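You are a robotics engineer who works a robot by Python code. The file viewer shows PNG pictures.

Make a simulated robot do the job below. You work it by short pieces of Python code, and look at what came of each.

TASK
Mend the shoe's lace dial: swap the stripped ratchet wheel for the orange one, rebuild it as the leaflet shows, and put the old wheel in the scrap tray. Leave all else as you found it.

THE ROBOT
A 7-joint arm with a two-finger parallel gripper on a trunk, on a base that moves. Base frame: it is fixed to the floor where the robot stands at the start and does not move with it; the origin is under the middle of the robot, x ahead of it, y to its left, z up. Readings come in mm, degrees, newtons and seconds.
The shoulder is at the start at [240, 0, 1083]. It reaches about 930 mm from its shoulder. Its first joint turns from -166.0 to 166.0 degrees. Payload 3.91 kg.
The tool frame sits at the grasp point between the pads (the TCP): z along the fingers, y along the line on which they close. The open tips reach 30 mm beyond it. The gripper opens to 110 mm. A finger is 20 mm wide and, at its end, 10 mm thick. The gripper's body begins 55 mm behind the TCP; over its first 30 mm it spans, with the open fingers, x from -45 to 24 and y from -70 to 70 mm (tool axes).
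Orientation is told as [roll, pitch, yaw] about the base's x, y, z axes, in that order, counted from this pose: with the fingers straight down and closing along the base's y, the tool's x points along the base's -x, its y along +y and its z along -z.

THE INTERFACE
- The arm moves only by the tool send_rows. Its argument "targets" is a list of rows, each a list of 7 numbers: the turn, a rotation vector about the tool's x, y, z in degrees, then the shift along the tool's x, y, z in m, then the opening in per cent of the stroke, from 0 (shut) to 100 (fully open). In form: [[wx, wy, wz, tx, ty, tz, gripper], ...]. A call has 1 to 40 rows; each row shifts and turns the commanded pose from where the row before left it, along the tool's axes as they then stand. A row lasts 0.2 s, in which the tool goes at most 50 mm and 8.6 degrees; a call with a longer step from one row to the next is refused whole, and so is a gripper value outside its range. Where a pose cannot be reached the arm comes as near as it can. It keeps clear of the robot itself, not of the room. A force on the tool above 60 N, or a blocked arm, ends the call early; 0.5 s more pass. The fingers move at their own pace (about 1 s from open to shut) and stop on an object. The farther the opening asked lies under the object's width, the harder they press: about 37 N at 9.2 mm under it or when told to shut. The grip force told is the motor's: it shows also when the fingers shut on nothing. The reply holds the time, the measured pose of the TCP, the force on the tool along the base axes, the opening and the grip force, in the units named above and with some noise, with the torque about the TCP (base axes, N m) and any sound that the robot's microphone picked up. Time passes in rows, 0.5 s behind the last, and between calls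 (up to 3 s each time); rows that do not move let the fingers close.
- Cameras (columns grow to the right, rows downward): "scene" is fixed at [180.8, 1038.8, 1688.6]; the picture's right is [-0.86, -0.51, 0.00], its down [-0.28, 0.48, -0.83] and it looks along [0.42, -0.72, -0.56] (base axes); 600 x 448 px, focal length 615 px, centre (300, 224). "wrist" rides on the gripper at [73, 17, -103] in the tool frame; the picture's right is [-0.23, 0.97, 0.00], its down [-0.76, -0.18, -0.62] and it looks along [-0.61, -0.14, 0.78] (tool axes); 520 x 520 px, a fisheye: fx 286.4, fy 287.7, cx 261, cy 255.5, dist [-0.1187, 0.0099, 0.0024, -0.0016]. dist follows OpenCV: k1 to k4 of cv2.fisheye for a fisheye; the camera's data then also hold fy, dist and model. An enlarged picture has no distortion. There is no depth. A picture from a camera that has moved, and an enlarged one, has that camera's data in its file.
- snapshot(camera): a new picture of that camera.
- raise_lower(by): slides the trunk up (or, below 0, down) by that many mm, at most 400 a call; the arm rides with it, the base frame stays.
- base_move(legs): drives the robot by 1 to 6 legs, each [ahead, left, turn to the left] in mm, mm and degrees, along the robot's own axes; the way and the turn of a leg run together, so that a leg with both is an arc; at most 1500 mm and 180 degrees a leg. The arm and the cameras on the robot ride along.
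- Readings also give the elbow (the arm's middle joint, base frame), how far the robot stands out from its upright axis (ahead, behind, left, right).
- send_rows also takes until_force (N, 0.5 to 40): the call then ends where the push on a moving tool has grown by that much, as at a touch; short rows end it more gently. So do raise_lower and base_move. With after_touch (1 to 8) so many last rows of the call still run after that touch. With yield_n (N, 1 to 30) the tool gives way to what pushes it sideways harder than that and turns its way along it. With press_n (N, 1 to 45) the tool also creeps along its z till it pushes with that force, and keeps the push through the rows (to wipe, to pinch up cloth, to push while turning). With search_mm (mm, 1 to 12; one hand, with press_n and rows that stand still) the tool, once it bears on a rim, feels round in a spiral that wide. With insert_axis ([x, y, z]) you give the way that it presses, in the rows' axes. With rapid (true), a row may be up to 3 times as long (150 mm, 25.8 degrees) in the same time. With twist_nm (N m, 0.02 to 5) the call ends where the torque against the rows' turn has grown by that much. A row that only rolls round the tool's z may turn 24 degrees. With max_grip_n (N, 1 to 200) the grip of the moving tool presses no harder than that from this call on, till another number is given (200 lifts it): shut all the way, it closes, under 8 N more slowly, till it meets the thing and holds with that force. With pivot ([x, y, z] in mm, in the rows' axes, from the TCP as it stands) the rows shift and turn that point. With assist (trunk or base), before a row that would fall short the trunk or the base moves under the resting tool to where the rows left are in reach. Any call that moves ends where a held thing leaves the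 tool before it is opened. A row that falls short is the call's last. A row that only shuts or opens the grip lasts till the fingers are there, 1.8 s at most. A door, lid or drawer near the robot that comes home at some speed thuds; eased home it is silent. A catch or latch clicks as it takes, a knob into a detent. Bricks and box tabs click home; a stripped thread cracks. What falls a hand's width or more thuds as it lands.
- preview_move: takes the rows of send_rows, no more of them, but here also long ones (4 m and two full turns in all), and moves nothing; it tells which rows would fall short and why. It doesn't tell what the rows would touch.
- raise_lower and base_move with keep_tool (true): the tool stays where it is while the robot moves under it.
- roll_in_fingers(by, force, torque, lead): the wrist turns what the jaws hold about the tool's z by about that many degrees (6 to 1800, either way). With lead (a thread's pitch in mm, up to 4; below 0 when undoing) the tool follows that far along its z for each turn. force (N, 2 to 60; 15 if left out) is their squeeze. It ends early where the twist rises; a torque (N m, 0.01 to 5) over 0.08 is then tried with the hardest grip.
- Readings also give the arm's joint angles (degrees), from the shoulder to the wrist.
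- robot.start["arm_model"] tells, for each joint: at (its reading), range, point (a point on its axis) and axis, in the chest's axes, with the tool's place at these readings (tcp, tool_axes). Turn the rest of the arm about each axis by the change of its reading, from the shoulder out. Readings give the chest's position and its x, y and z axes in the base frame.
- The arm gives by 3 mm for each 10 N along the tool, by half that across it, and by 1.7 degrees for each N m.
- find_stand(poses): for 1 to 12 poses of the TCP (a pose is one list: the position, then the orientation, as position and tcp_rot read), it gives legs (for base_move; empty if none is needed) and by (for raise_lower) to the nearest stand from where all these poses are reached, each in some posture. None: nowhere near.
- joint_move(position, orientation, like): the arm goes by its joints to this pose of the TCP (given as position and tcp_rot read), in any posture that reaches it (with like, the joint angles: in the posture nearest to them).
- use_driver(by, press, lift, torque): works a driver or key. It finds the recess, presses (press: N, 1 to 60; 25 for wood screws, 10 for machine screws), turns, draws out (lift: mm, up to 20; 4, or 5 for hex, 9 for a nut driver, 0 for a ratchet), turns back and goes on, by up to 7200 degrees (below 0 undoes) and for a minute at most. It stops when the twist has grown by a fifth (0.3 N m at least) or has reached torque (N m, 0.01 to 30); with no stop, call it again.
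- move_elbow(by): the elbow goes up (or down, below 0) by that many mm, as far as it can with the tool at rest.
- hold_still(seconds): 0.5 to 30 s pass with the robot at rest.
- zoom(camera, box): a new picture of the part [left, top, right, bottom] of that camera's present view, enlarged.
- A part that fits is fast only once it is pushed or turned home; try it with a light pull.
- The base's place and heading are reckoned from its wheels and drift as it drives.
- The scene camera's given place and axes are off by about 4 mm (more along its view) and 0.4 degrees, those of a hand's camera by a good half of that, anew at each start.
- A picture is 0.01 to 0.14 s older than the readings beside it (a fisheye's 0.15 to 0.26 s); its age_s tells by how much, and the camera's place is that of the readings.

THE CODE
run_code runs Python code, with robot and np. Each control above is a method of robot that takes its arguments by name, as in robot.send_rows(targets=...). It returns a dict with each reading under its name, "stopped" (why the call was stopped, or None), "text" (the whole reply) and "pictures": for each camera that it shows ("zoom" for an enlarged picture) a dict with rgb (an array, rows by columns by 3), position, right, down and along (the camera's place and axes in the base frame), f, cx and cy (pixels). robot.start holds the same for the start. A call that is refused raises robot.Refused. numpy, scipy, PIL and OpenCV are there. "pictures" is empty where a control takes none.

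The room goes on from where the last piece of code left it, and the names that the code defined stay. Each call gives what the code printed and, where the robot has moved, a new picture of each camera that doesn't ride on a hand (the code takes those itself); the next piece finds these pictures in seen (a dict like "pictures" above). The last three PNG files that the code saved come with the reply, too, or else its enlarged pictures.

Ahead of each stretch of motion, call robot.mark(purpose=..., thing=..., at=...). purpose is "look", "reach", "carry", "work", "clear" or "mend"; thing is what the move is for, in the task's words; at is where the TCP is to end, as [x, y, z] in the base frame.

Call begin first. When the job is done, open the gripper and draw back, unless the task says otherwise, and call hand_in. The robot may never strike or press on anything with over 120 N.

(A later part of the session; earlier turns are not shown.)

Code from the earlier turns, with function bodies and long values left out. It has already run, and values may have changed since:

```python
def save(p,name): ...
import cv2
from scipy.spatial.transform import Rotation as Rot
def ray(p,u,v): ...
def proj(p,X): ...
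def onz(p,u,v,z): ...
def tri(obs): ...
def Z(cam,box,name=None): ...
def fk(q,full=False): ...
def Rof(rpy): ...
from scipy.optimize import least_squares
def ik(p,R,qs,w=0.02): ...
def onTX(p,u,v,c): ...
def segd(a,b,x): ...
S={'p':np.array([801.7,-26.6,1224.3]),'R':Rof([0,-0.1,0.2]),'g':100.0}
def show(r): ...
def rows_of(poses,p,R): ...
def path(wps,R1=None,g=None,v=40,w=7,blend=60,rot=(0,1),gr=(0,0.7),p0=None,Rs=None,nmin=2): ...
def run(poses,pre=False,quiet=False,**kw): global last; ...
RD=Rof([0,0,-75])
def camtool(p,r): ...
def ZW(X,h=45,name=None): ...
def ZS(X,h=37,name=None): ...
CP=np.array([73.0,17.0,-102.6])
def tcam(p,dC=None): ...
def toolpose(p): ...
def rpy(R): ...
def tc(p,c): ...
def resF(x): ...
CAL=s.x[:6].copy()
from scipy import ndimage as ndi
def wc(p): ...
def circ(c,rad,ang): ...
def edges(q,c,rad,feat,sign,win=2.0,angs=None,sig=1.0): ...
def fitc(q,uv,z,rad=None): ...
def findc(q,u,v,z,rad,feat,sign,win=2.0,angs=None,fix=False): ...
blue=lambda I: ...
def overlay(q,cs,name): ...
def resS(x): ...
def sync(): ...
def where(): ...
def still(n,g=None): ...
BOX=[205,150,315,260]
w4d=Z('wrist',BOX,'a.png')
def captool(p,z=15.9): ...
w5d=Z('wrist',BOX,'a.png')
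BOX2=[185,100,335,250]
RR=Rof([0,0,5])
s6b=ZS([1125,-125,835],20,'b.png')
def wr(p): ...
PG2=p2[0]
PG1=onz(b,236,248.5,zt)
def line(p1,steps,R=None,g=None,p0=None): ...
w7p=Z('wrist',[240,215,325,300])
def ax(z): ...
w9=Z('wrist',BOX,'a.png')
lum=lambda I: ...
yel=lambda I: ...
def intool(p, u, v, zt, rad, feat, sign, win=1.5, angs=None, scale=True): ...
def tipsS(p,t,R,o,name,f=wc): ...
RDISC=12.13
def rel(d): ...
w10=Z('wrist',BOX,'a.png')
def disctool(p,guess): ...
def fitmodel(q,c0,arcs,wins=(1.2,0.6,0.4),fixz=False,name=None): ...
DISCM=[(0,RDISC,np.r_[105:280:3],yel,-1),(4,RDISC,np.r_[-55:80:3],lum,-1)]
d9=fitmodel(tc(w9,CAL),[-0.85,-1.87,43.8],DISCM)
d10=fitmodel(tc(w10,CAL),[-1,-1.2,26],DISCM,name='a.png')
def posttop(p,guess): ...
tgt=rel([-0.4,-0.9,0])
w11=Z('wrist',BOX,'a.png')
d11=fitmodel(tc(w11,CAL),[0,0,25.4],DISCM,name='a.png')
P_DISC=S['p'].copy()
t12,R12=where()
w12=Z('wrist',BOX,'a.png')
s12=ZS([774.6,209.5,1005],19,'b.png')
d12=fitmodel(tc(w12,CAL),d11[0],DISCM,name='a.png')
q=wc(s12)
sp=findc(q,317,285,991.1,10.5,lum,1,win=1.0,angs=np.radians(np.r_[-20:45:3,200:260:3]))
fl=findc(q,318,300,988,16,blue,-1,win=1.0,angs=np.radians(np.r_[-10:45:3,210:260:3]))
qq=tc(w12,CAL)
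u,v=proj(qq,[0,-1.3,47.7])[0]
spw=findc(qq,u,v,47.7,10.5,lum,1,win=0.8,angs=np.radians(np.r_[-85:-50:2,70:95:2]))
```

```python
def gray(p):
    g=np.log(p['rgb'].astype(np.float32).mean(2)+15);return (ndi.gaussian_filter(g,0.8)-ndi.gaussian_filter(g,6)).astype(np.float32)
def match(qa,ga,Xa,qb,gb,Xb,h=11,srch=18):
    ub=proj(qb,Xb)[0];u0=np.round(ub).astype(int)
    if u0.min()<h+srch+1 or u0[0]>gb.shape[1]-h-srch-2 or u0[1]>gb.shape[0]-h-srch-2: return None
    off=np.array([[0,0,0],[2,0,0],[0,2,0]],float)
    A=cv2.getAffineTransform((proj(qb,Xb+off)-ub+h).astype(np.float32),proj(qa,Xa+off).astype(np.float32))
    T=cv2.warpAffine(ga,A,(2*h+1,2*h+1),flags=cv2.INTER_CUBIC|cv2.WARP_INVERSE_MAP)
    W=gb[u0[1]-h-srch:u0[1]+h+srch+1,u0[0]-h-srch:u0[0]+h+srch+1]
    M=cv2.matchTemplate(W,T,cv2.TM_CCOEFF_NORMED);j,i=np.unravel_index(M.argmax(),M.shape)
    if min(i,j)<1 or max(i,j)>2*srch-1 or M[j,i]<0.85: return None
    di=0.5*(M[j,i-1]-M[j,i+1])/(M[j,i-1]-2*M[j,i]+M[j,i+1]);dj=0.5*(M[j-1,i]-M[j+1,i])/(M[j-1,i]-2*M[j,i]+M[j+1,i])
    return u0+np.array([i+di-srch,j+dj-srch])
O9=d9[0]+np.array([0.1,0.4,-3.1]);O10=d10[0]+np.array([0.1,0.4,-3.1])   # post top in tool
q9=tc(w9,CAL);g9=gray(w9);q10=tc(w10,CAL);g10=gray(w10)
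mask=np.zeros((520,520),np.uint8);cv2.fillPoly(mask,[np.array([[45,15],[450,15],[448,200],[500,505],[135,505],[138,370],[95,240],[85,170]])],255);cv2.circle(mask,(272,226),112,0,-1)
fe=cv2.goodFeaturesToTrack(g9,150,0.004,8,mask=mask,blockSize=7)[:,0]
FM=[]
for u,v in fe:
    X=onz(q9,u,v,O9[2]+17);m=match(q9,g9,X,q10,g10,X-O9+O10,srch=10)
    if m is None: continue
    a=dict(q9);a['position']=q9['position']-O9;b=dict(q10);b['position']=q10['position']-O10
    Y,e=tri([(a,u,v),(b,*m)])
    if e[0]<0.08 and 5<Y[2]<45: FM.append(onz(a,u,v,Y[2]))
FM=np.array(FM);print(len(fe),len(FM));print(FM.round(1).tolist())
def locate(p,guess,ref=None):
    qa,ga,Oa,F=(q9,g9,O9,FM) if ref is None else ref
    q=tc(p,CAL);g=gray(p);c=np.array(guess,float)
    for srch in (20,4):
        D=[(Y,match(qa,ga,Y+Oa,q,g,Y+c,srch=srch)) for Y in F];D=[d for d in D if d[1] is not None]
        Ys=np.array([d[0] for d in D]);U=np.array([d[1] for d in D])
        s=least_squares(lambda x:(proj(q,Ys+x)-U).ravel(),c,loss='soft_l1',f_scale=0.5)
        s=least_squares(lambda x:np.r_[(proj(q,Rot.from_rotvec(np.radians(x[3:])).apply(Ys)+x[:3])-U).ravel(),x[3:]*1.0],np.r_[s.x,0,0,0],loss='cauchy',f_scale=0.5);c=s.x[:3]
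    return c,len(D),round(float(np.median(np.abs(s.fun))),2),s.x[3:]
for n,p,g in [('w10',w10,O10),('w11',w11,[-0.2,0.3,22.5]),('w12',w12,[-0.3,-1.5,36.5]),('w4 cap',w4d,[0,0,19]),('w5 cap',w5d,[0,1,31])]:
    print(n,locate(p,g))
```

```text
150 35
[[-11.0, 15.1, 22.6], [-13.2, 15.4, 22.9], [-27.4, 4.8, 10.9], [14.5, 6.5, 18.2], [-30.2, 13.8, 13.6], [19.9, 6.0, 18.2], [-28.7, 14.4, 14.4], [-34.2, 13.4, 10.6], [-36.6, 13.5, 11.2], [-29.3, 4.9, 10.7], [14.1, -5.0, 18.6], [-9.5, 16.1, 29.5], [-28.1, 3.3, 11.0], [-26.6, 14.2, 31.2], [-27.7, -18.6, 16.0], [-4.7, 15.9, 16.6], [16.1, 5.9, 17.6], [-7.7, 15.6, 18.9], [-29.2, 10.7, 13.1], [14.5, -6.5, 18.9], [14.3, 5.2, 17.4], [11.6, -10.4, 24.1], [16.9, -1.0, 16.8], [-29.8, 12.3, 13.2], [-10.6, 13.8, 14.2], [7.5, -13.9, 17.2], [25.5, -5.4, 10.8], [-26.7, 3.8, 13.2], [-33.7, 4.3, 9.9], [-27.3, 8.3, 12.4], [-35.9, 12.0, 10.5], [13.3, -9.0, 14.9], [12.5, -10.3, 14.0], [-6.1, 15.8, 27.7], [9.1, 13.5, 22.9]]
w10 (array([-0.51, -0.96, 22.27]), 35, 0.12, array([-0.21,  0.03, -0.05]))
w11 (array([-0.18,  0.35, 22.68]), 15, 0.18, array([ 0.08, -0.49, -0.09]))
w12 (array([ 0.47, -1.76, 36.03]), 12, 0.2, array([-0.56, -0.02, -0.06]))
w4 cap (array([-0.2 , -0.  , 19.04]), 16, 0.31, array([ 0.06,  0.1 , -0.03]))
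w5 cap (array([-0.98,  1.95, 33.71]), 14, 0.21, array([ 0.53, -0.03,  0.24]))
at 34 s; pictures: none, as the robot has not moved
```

```python
POST=np.array([774.8,208.8,1002.05])
def scenecheck(sp_,Rt,Opost,dpart,rad,name,extra=()):
    t=POST-Rt@Opost;X=t+Rt@dpart;overlay(wc(sp_),[(X,rad),(X,3.25)]+list(extra),name);return proj(wc(sp_),X)
print(scenecheck(s12,R12,np.array([0.47,-1.76,36.03]),d12[0],RDISC,'b.png'))
robot.mark(purpose='mend',thing='white pawl disc and old ratchet wheel',at=[774.3,208.8,1025])
r=run(line(rel([1.1,-1.65,1.7]),2)+[(rel([1.1,-1.65,1.7]),S['R'],0)]);t13,R13=where()
w13=Z('wrist',BOX,'a.png');s13=ZS([774.6,209.5,1005],19)
L=locate(w13,[-0.7,-0.1,34.3]);d13=fitmodel(tc(w13,CAL),d11[0],DISCM);print(L,d13)
print(scenecheck(s13,R13,L[0],d13[0],RDISC,'b.png'))
```

```text
[[304.58 172.89]]
{'stopped': None, 't': 34.8, 'position': [774.8, 209.4, 1039.7], 'tcp_rot': [0.2, 0.5, -75.1], 'ft_force': [0.8, 0.1, 0.8], 'moment': [-0.01, 0.02, -0.04], 'opening': 22.4, 'finger_force': 11.6, 'joint angles': [34.3, 107.2, -64.0, 138.1, -59.5, 93.1, 4.0]}
  extra {"joints allow a turn about the tool's z of": [170.0, -180.0]}
tool [ 774.57  209.41 1037.6 ] [  0.17   0.43 -75.14]
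(array([-0.64,  0.1 , 37.01]), 12, 0.18, array([ 0.05, -0.19,  0.1 ])) (array([-0.78, -0.14, 25.57]), 0.033)
[[312.79 173.07]]
at 35 s; pictures: scene, a.png, b.png
```

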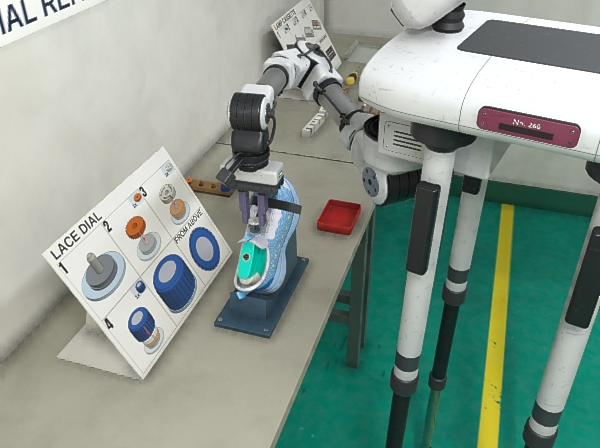

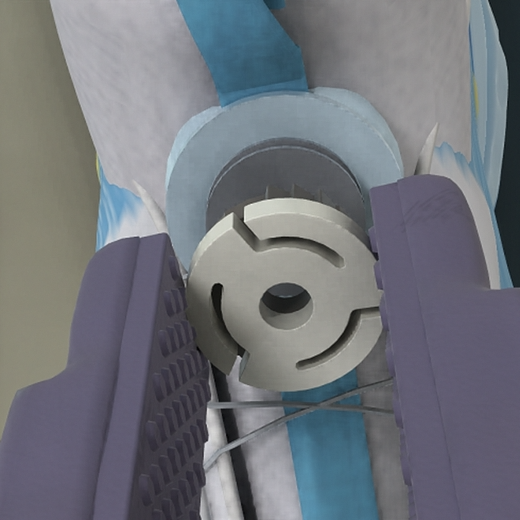

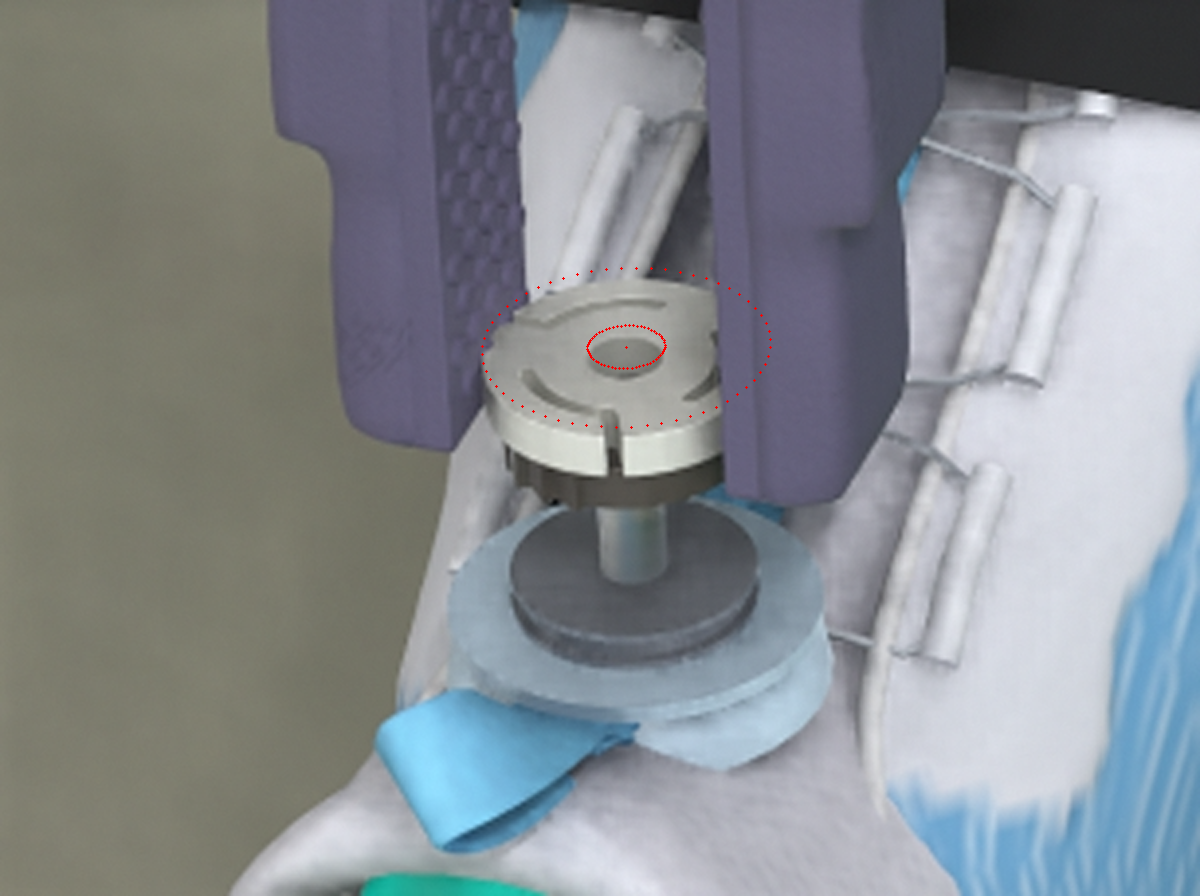

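```python
A=rel([0.6,0.3,1.5]);B=rel([0.6,0.3,11.4])
r=run(line(A,1)+line(B,6,p0=A),until_force=4);t14,R14=where()
w14=Z('wrist',BOX,'a.png');s14=ZS([774.6,209.5,1005],19)
L=locate(w14,[-0.5,0,24.2]);d14=fitmodel(tc(w14,CAL),d11[0],DISCM);print(L,d14)
print(scenecheck(s14,R14,L[0],d14[0],RDISC,'b.png'))
```

```text
{'stopped': "stopped in row 5: the force on the tool changed by as much as was asked; the commanded pose now lies on the row's line, as far along as the tool got", 't': 36.2, 'position': [774.9, 208.0, 1034.4], 'tcp_rot': [0.1, 0.3, -75.0], 'ft_force': [1.7, -2.8, 1.0], 'moment': [-0.08, -0.04, -0.01], 'opening': 22.4, 'finger_force': 10.9, 'joint angles': [34.2, 107.2, -64.6, 138.4, -60.0, 92.7, 4.2]}
  extra {"joints allow a turn about the tool's z of": [170.0, -180.0], 'stopped in row 5': "the force on the tool changed by as much as was asked; the commanded pose now lies on the row's line, as far along as the tool got"}
tool [ 773.57  209.8  1035.45] [  0.05   0.34 -75.26]
(array([-0.86,  0.41, 31.57]), 12, 0.15, array([-0.18, -0.54, -0.11])) (array([-0.8 , -0.13, 25.64]), 0.02)
[[315.2  201.28]]
at 36 s; pictures: scene, a.png, b.png
```

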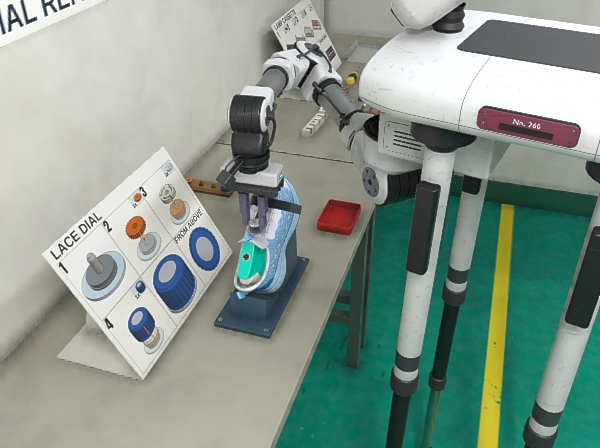

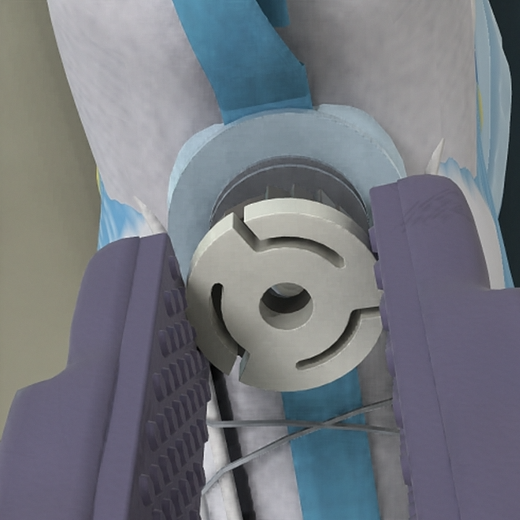

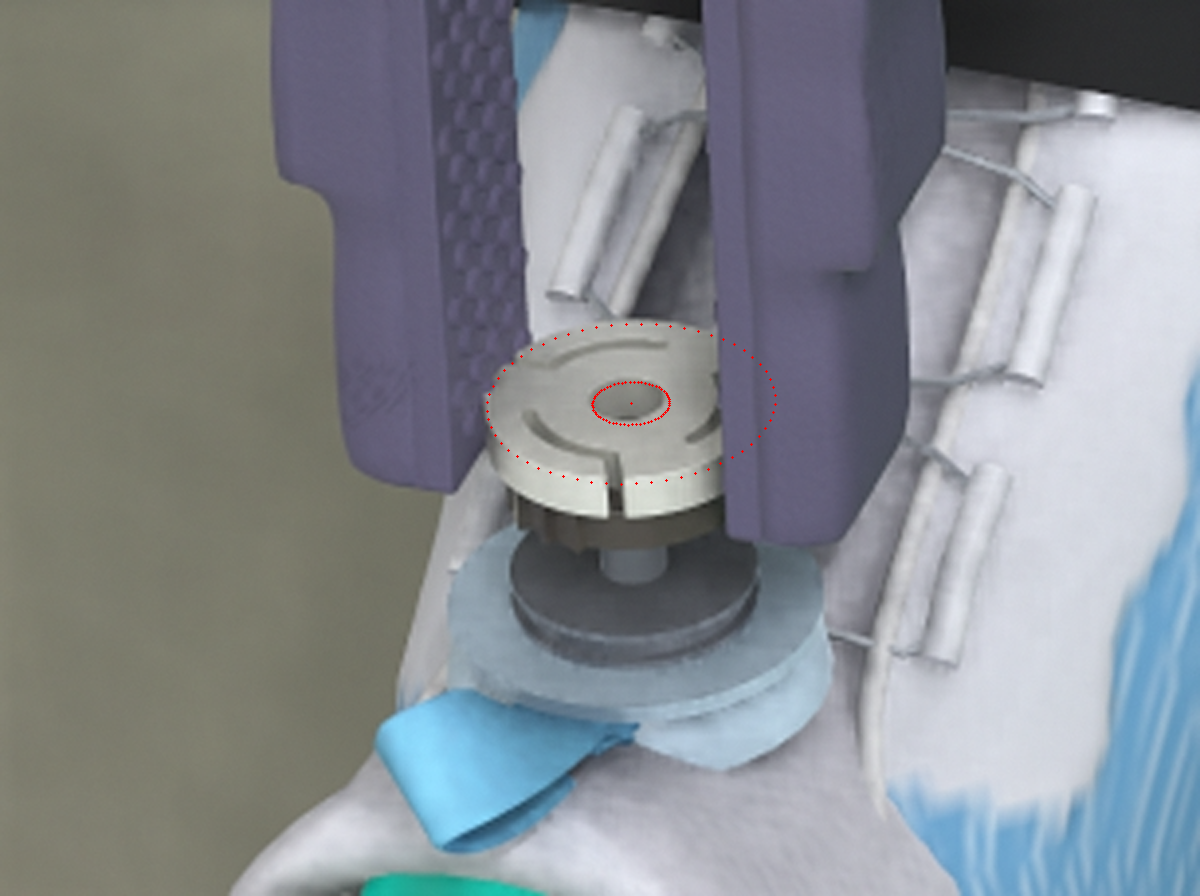

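```python
S['p']=POST-RD@L[0];S['R']=RD.copy()
A=rel([-0.5,0.2,0.8]);B=rel([-0.5,0.2,7.5])
r=run(line(A,1)+line(B,4,p0=A),until_force=7);t15,R15=where()
w15=Z('wrist',BOX,'a.png');s15=ZS([774.6,209.5,1005],19)
L=locate(w15,[-0.5,0,24.2]);d15=fitmodel(tc(w15,CAL),d11[0],DISCM);print(L,d15)
print(scenecheck(s15,R15,L[0],d15[0],RDISC,'b.png'))
```

```text
{'stopped': None, 't': 37.5, 'position': [773.0, 209.4, 1027.2], 'tcp_rot': [0.1, 0.2, -75.2], 'ft_force': [2.1, -3.6, 0.7], 'moment': [-0.09, -0.02, 0.0], 'opening': 22.4, 'finger_force': 11.2, 'joint angles': [34.2, 106.8, -65.9, 139.0, -61.1, 92.0, 4.4]}
  extra {"joints allow a turn about the tool's z of": [170.0, -180.0]}
tool [ 775.69  209.86 1027.36] [  0.19   0.23 -75.16]
(array([-0.51,  0.3 , 24.86]), 12, 0.1, array([ 0.03,  0.15, -0.09])) (array([-0.81, -0.13, 25.67]), 0.03)
[[316.81 233.25]]
at 38 s; pictures: scene, a.png, b.png
```

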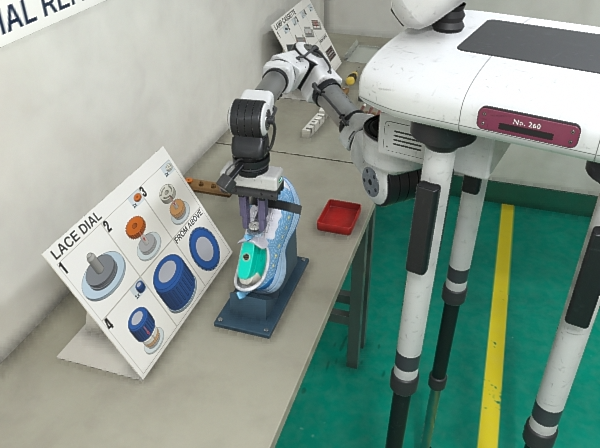

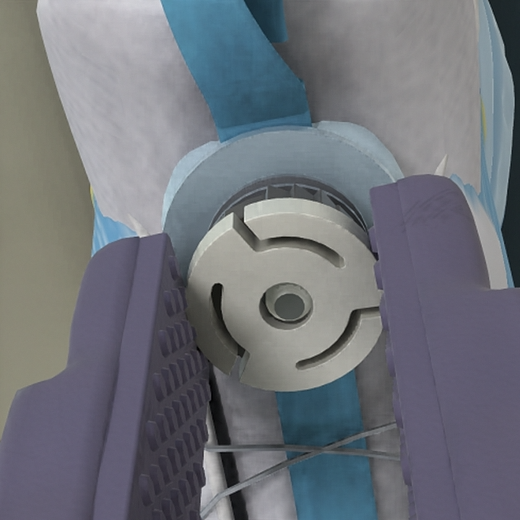

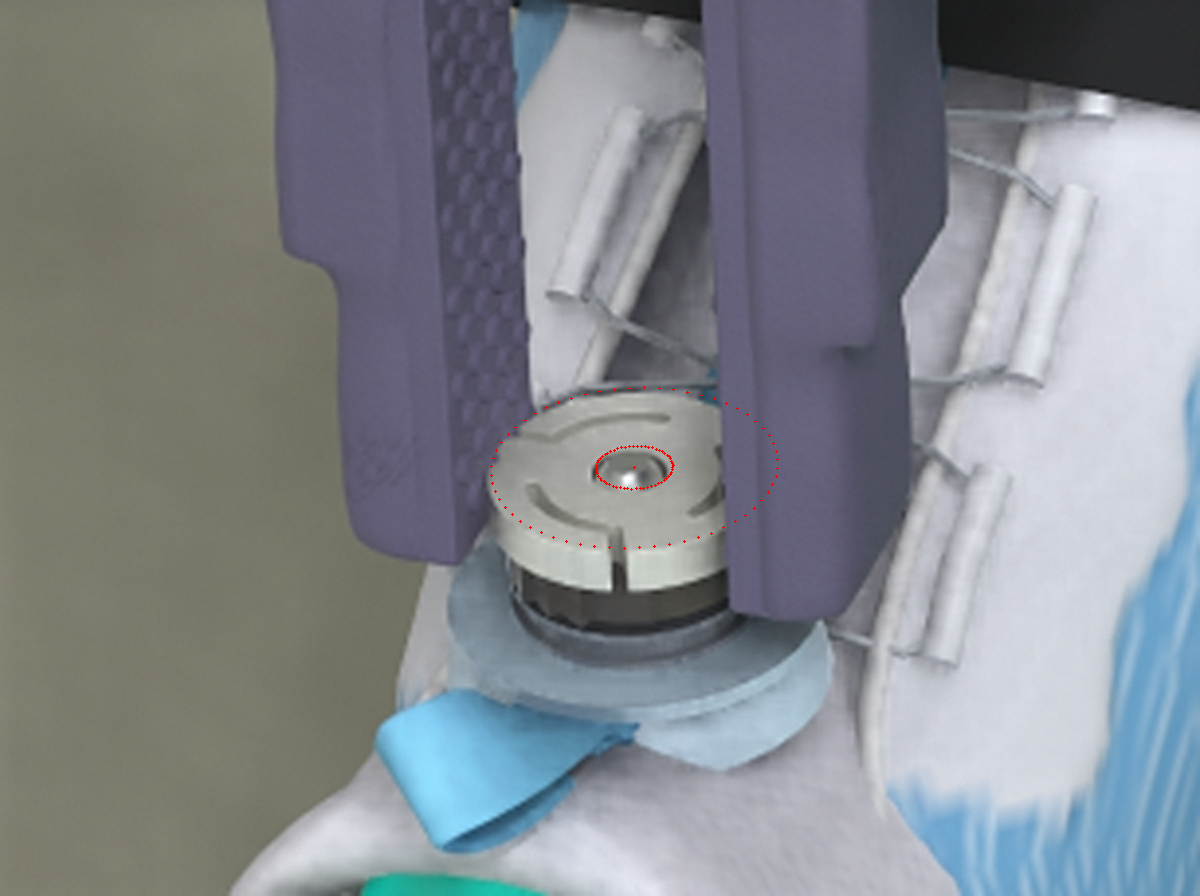

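```python
A=rel([-0.5,0.1,0.4])
r=run([(A,S['R'],26)]*4);t16,R16=where()
w16=Z('wrist',BOX,'a.png');s16=ZS([774.6,209.5,1005],19)
L=locate(w16,[-0.5,0,24.2]);d16=fitmodel(tc(w16,CAL),L[0]+[0,0,3.1],DISCM,name='a.png');print(L,d16)
tipsS(s16,POST-R16@L[0],R16,r['opening'],'b.png')
```

```text
{'stopped': None, 't': 39.2, 'position': [772.5, 209.3, 1027.0], 'tcp_rot': [0.2, 0.2, -75.1], 'ft_force': [0.6, -0.9, -0.2], 'moment': [-0.03, 0.04, 0.0], 'opening': 28.8, 'finger_force': 0.1, 'joint angles': [34.2, 106.8, -65.8, 139.1, -61.1, 92.0, 4.4]}
  extra {'mean force': [-0.16, -0.02, -0.15], "joints allow a turn about the tool's z of": [170.0, -180.0]}
tool [ 773.93  208.24 1025.77] [  0.13   0.23 -75.13]
(array([-0.83,  0.65, 23.85]), 26, 0.29, array([ 0.25, -0.1 ,  0.05])) (array([-0.9 ,  0.52, 26.74]), 0.02)
at 39 s; pictures: scene, a.png, b.png
```

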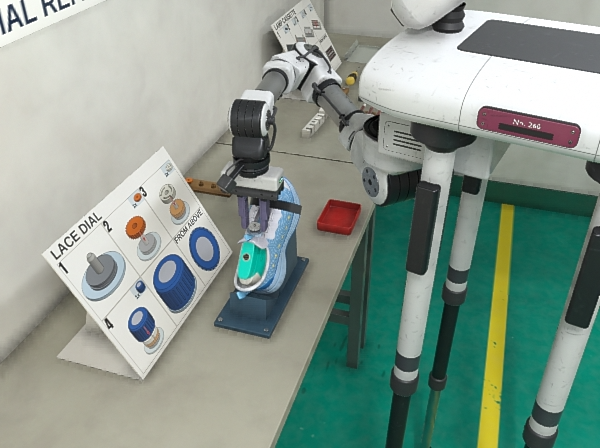

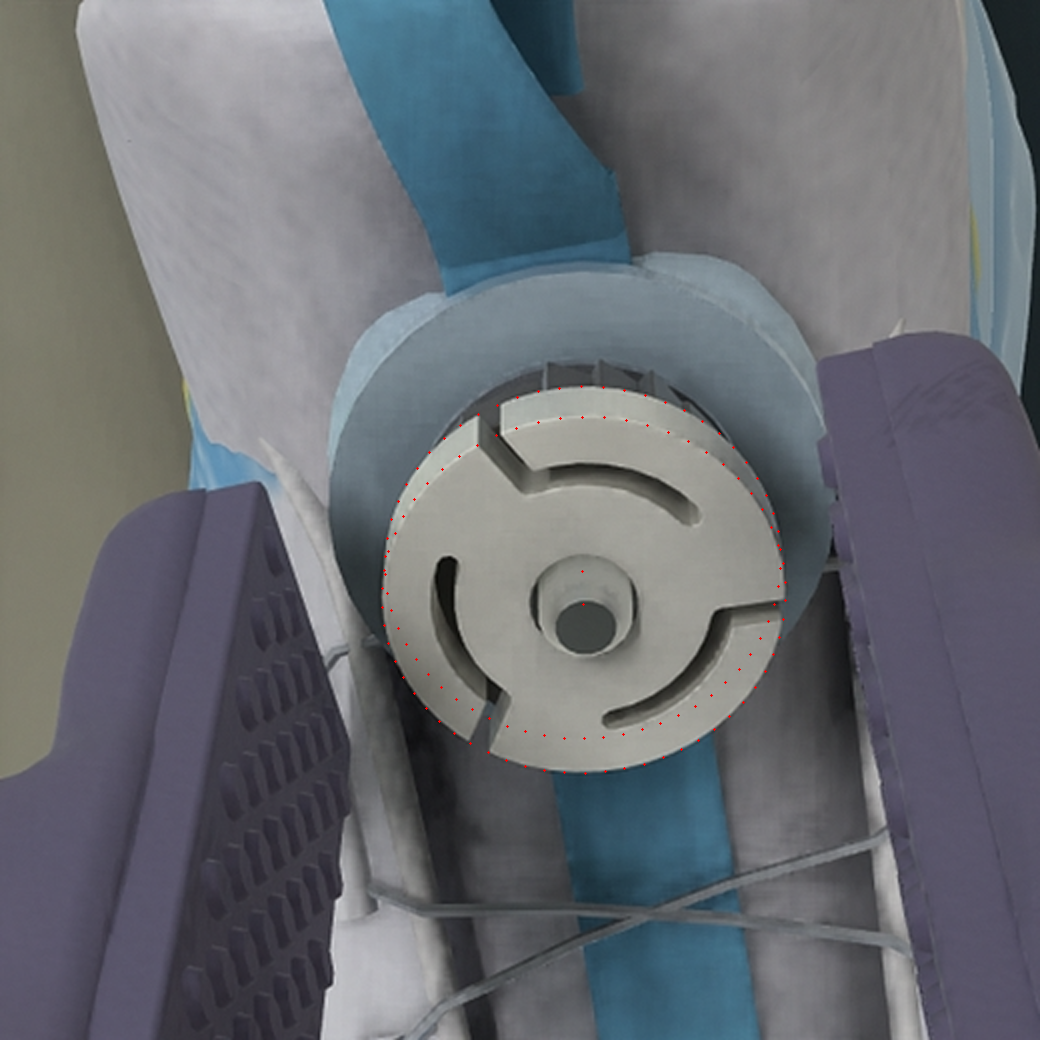

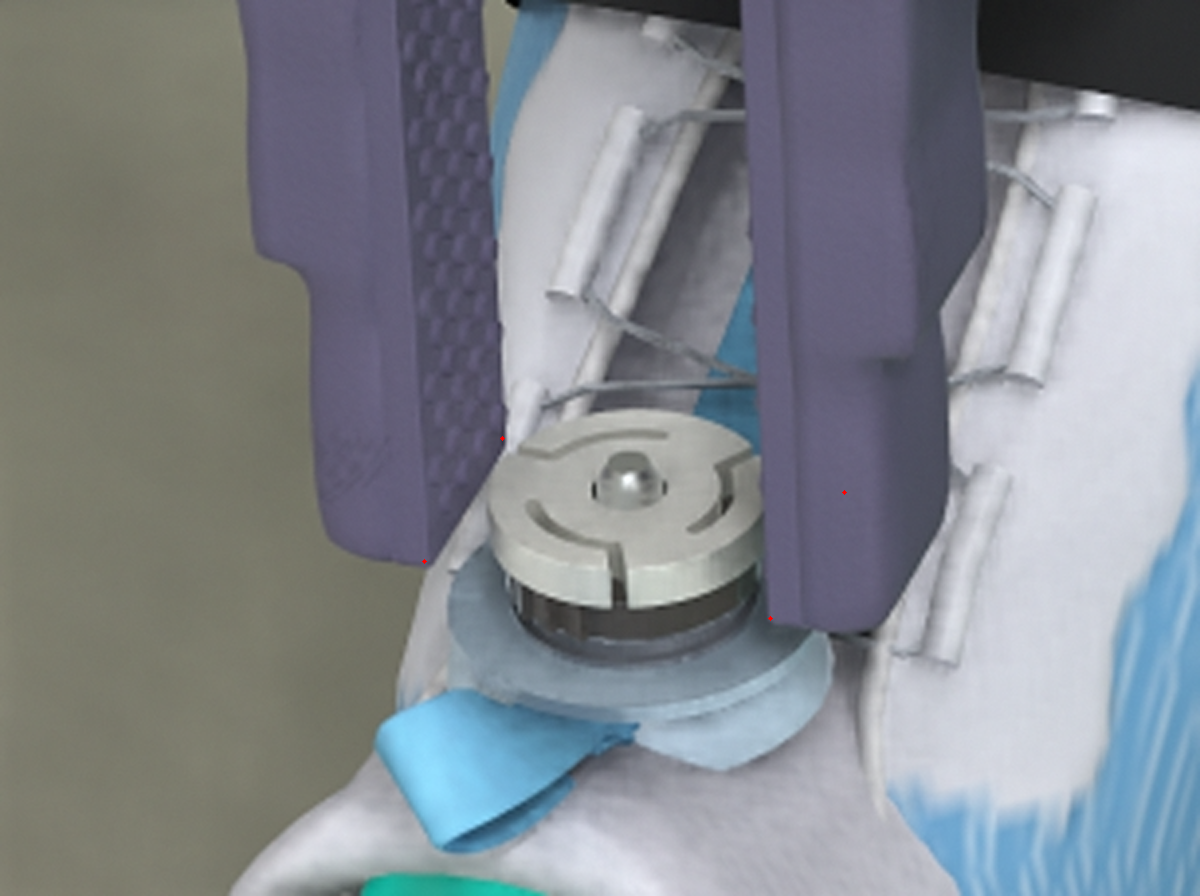

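```python
S['p']=POST-RD@L[0]
A=rel([-0.3,0.55,-0.8])
r=run([(A,S['R'],26)]+[(A,S['R'],0)]*4,max_grip_n=14)
w17=Z('wrist',BOX);d17=fitmodel(tc(w17,CAL),[-0.5,0,27.3],DISCM);print(d17,locate(w17,[-0.5,0,24.2]))
if 26.5<d17[0][2]<28.4 and 21<r['opening']<25:
    robot.mark(purpose='carry',thing='white pawl disc',at=[1149,-124,845])
    r=run(path([S['p']+[0,0,11]],v=4));t18,R18=where()
w18=Z('wrist',BOX);s18=ZS([774.6,209.5,1005],19,'b.png');d18=fitmodel(tc(w18,CAL),d17[0],DISCM,name='a.png');print(d18)
```

```text
{'stopped': None, 't': 41.1, 'position': [775.2, 209.0, 1027.4], 'tcp_rot': [0.2, 0.2, -75.1], 'ft_force': [1.2, 0.2, 0.1], 'moment': [0.02, 0.0, -0.02], 'opening': 22.4, 'finger_force': 10.8, 'joint angles': [34.2, 106.8, -65.7, 139.0, -61.0, 92.1, 4.4]}
  extra {'mean force': [0.24, -0.22, 0.1], "joints allow a turn about the tool's z of": [170.0, -180.0]}
(array([-1.05, -0.13, 27.91]), 0.03) (array([-0.71,  0.32, 24.47]), 13, 0.18, array([ 0.01,  0.06, -0.12]))
{'stopped': None, 't': 42.6, 'position': [776.5, 208.2, 1038.6], 'tcp_rot': [0.2, 0.2, -75.2], 'ft_force': [0.2, -0.7, -0.5], 'moment': [0.01, -0.01, -0.01], 'opening': 22.4, 'finger_force': 11.1, 'joint angles': [34.4, 107.4, -64.1, 138.1, -59.6, 93.1, 3.9]}
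  extra {"joints allow a turn about the tool's z of": [170.0, -180.0]}
tool [ 776.04  207.57 1038.53] [  0.26   0.15 -75.16]
(array([-1.01, -0.12, 27.81]), 0.035)
at 43 s; pictures: scene, b.png, a.png
```

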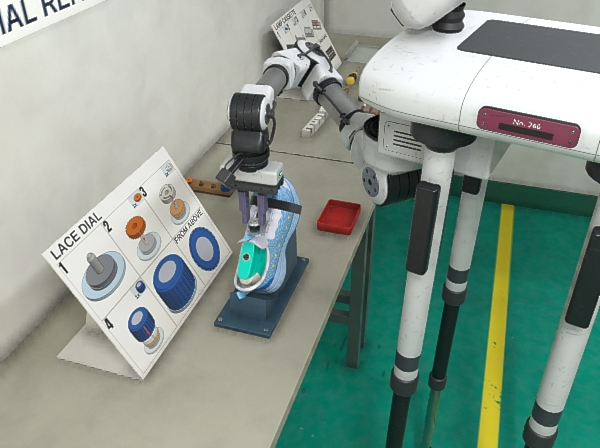

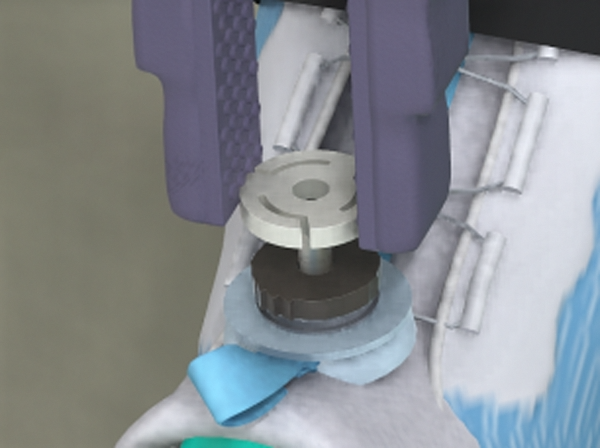

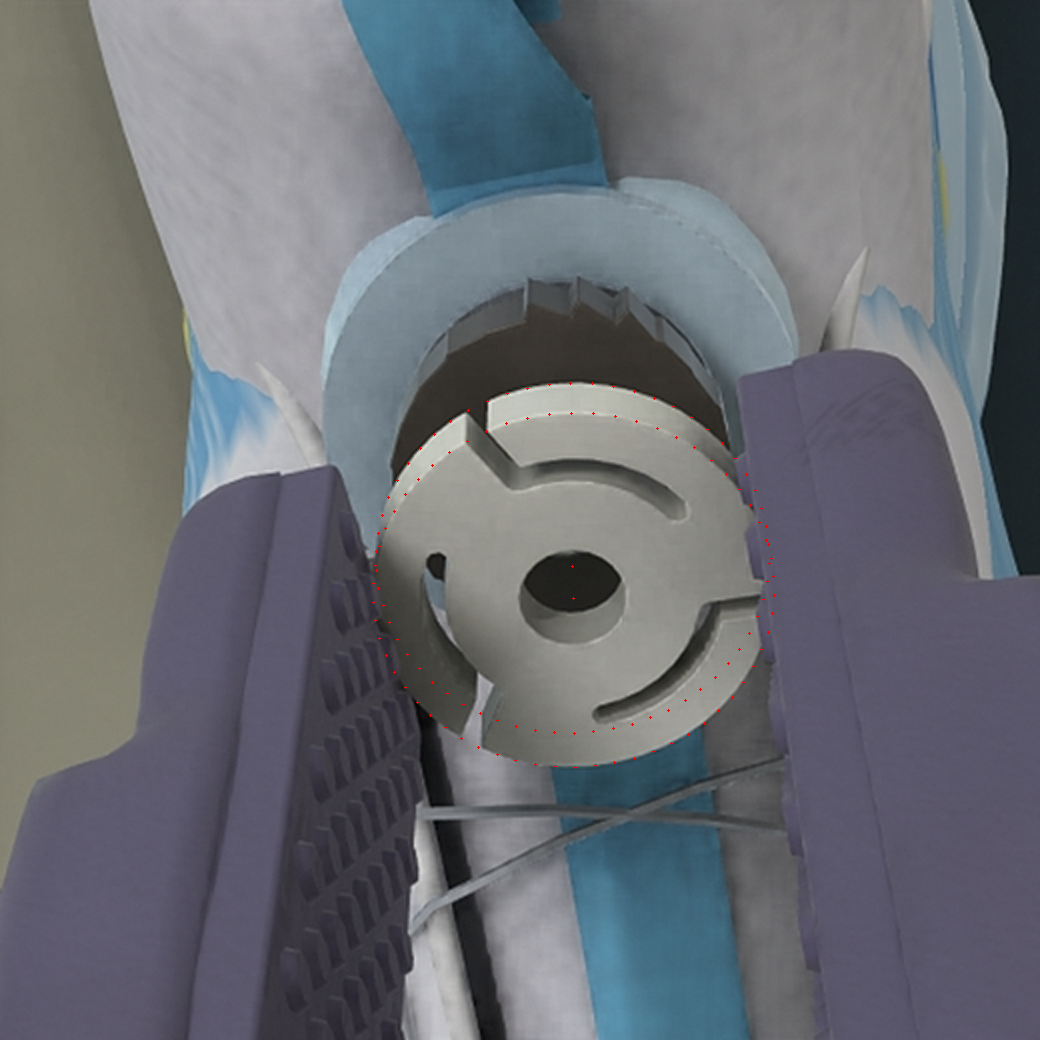

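```python
S['p']=np.array([775.5,209.0,1037.8])
G=PG1+[-1,0,0]
pp=path([[775,208.7,1115],[930,50,1115],[G[0],G[1],990],[G[0],G[1],900]],RR,blend=90,rot=(0.1,0.85))
r=run(pp+[pp[-1]]*2);t19,R19=where()
w19f=robot.snapshot(camera='wrist')['pictures']['wrist'];save(w19f,'c.png')
BOX3=[190,100,350,260]
w19=Z('wrist',BOX3,'a.png');w19b=Z('wrist',BOX);s19=ZS([1160,-120,840],28,'b.png')
d19=fitmodel(tc(w19b,CAL),d18[0],[(0,RDISC,np.r_[105:280:3],lum,-1),(4,RDISC,np.r_[-55:80:3],lum,-1)]);print(d19)
```

```text
{'stopped': None, 't': 47.5, 'position': [1144.4, -126.0, 899.8], 'tcp_rot': [0.0, 0.0, 4.8], 'ft_force': [-0.1, -0.3, 0.3], 'moment': [-0.02, 0.01, 0.04], 'opening': 22.4, 'finger_force': 11.3, 'joint angles': [53.9, 91.3, -88.4, 78.8, -89.1, 91.8, -159.6]}
  extra {'mean force': [-0.08, 0.24, -0.39], "joints allow a turn about the tool's z of": [330.0, -10.0]}
tool [1144.98 -124.81  899.57] [-0.02  0.11  4.78]
(array([-1.23, -0.19, 28.24]), 0.025)
at 48 s; pictures: scene, c.png, a.png, b.png
```

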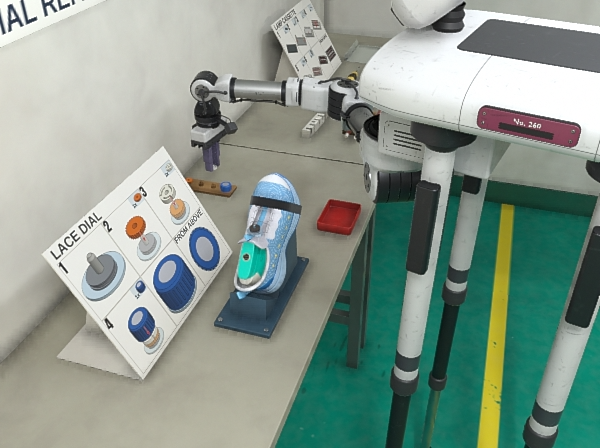

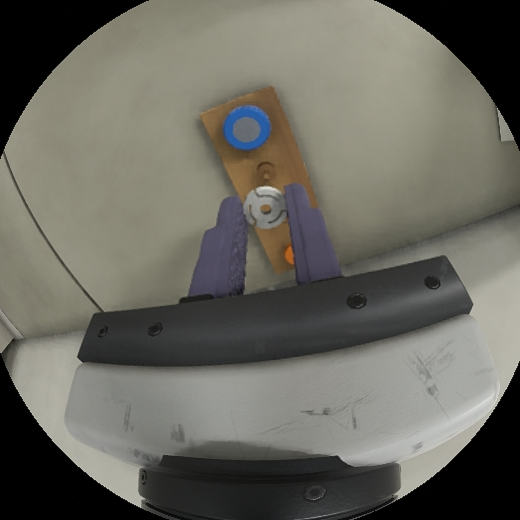

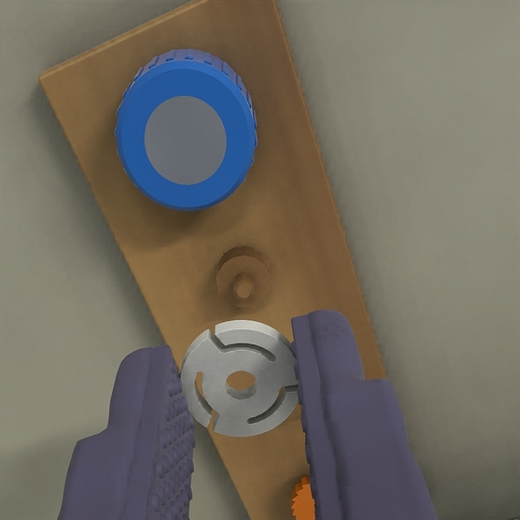

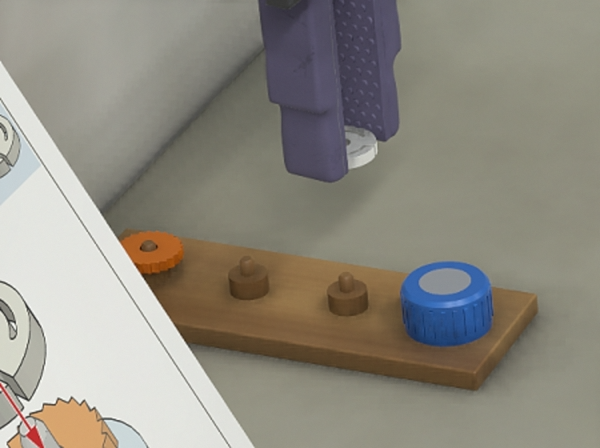

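```python
w19c=Z('wrist',[212,95,302,185],'a.png');save(w19c,'c.png')
def capin(p,guess):
    u,v=proj(tc(p,CAL),guess)[0];return intool(p,u,v,guess[2],9,blue,1,win=3)
C19=capin(w19c,R19.T@(np.array([1110.7,-132.1,823.6])-t19));print('cap',C19,t19+R19@C19[0])
sR=ZS([1165,-118,820],20,'b.png')
qs=wr(sR);u,v=proj(qs,[1110.7,-132.1,823.8])[0]
CAPR=findc(qs,u,v,823.8,9,blue,1,win=3);print(CAPR)
# from w7p (cap held on the rack; its top at tool (0.1,0.03,15.35))
q7=tc(w7p,CAL)
for dz in (3,4,5):
    X7=onz(q7,288,331,15.35+dz)-np.array([0.1,0.03,15.35])
    X19=onz(tc(w19,CAL),243.7,292,C19[0][2]+dz)-C19[0]
    Xs=R19.T@(onz(wr(s6b),236,249.3,823.8-dz)-CAPR[0])
    print(dz,X7,X19,Xs)
```

```text
cap (array([34.67, -4.08, 74.92]), np.float64(9.05562108383328), 0.000959799384435911) [1110.63 -131.81  824.71]
(array([1111.96, -132.15,  823.8 ]), np.float64(9.115810679841044), 0.0500014692133437)
3 [-36.85   4.87   3.  ] [-37.69   4.87   3.  ] [-36.64   6.59   2.93]
4 [-37.73   4.79   4.  ] [-38.1    4.79   4.  ] [-37.64   5.16   3.93]
5 [-38.62   4.71   5.  ] [-38.52   4.72   5.  ] [-38.64   3.73   4.93]
at 48 s; pictures: a.png, c.png, b.png
```

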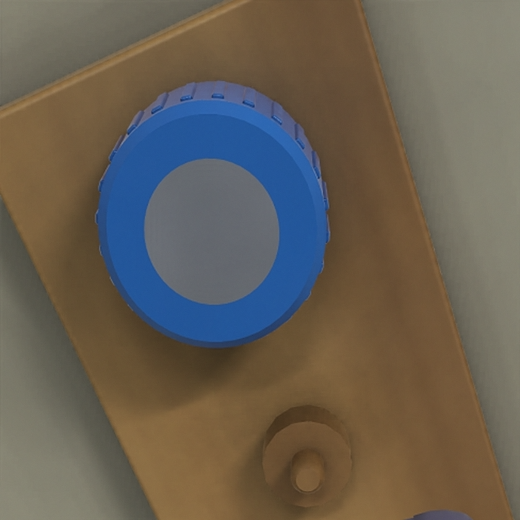

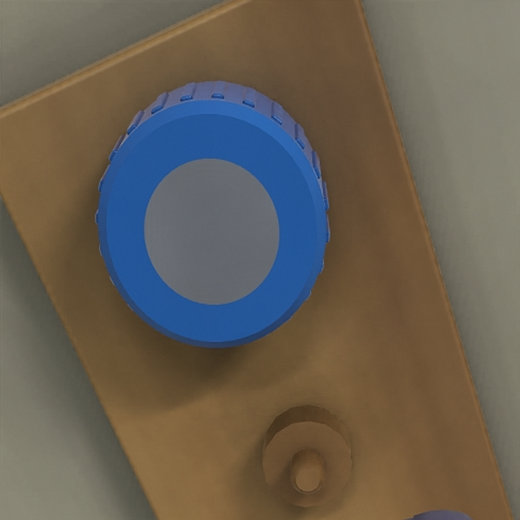

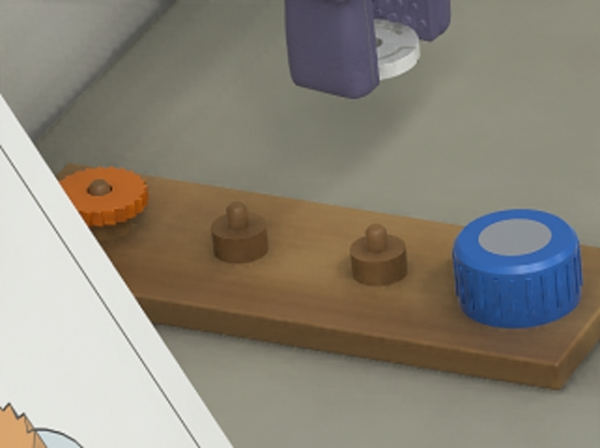

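```python
PEGOFF=np.array([-38.2,4.77,4.4]);DH=np.array([-1.0,-0.12,27.8])
pp=path([rel([-2.5,0.8,45.0])],v=14);r=run(pp+[pp[-1]]);t20,R20=where()
def capzoom(guess,name=None):
    w=robot.snapshot(camera='wrist')['pictures']['wrist'];u,v=proj(tc(w,CAL),guess)[0]
    p=Z('wrist',[u-48,v-48,u+48,v+48],name);return capin(p,np.array(guess,float))
C20=capzoom([37.2,-4.9,30]);print(C20,'peg rel. disc top',C20[0]+PEGOFF-DH)
w20=Z('wrist',BOX3,'a.png');s20=ZS([1150,-122,825],16,'b.png')
```

```text
{'stopped': None, 't': 48.8, 'position': [1147.9, -126.0, 854.2], 'tcp_rot': [-0.1, 0.0, 4.8], 'ft_force': [-1.0, 0.1, 0.7], 'moment': [0.03, -0.01, -0.01], 'opening': 22.4, 'finger_force': 10.7, 'joint angles': [53.4, 88.1, -91.3, 78.1, -91.7, 88.4, -159.9]}
  extra {"joints allow a turn about the tool's z of": [330.0, -10.0]}
tool [1147.97 -126.13  853.8 ] [-0.07  0.09  4.61]
(array([37.18, -3.79, 32.7 ]), np.float64(8.82394973848489), 0.0006208983377256061) peg rel. disc top [-0.02  1.1   9.3 ]
at 49 s; pictures: scene, a.png, b.png
```

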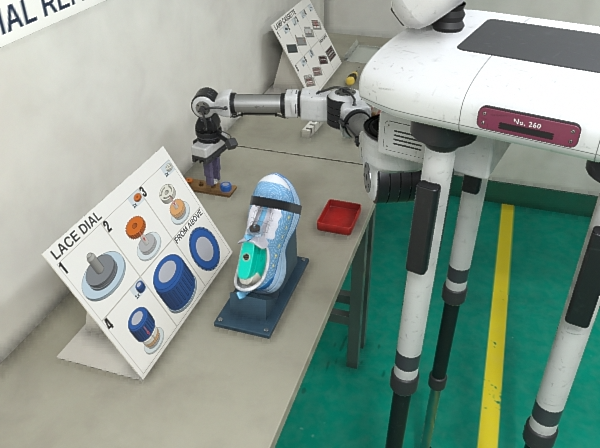

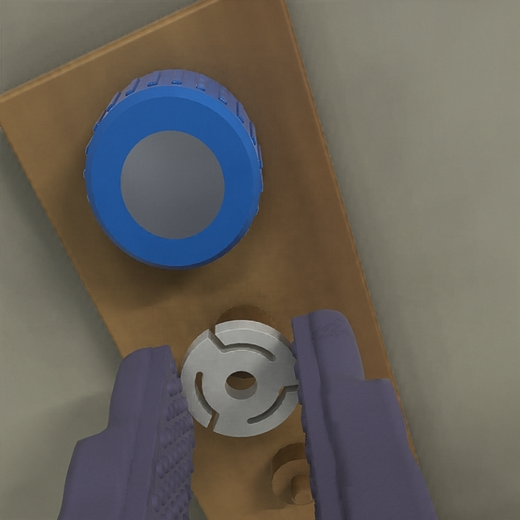

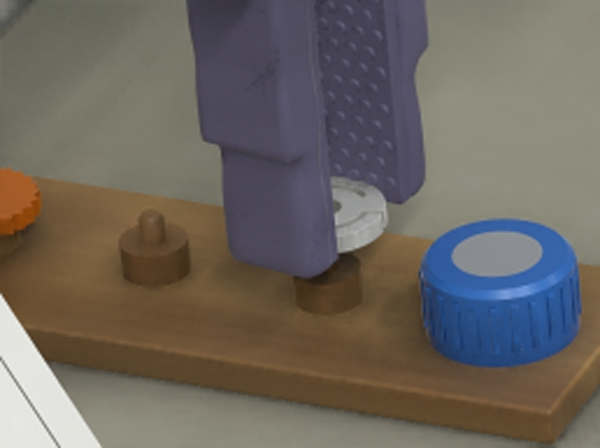

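```python
cam=CP+CAL[:3]
for z in (29,30,31,32.7):
    c=cam+(C20[0]-cam)*(z-cam[2])/(C20[0][2]-cam[2]);t=CAPR[0]-R20@c
    p2=c+PEGOFF+R20.T@(PG2-PG1)
    print(z,c+PEGOFF-DH,proj(wr(s20),t+R20@DH),proj(tc(w20,CAL),p2))
c=cam+(C20[0]-cam)*(30-cam[2])/(C20[0][2]-cam[2]);t=CAPR[0]-R20@c
overlay(wr(s20),[(t+R20@DH,RDISC),(t+R20@DH,3.25),(CAPR[0],9)],'b.png')
print(capin(w20,c))
overlay(tc(w20,CAL),[(c,9),(c+PEGOFF+[0,0,13.1],6.75),(c+PEGOFF+R20.T@(PG2-PG1),1.6),(c+PEGOFF+R20.T@(PG2-PG1)+[0,0,6.1],6.75)],'a.png')
```

```text
29 [0.94 1.6  5.6 ] [[321.16 213.44]] [[306.16 500.36]]
30 [0.68 1.46 6.6 ] [[321.49 209.69]] [[305.44 498.66]]
31 [0.42 1.33 7.6 ] [[321.82 205.93]] [[304.72 496.98]]
32.7 [-0.03  1.1   9.3 ] [[322.39 199.54]] [[303.52 494.17]]
(array([37.19, -3.79, 32.74]), np.float64(8.821025509379709), 0.0022463592063566296)
at 49 s; pictures: b.png, a.png
```

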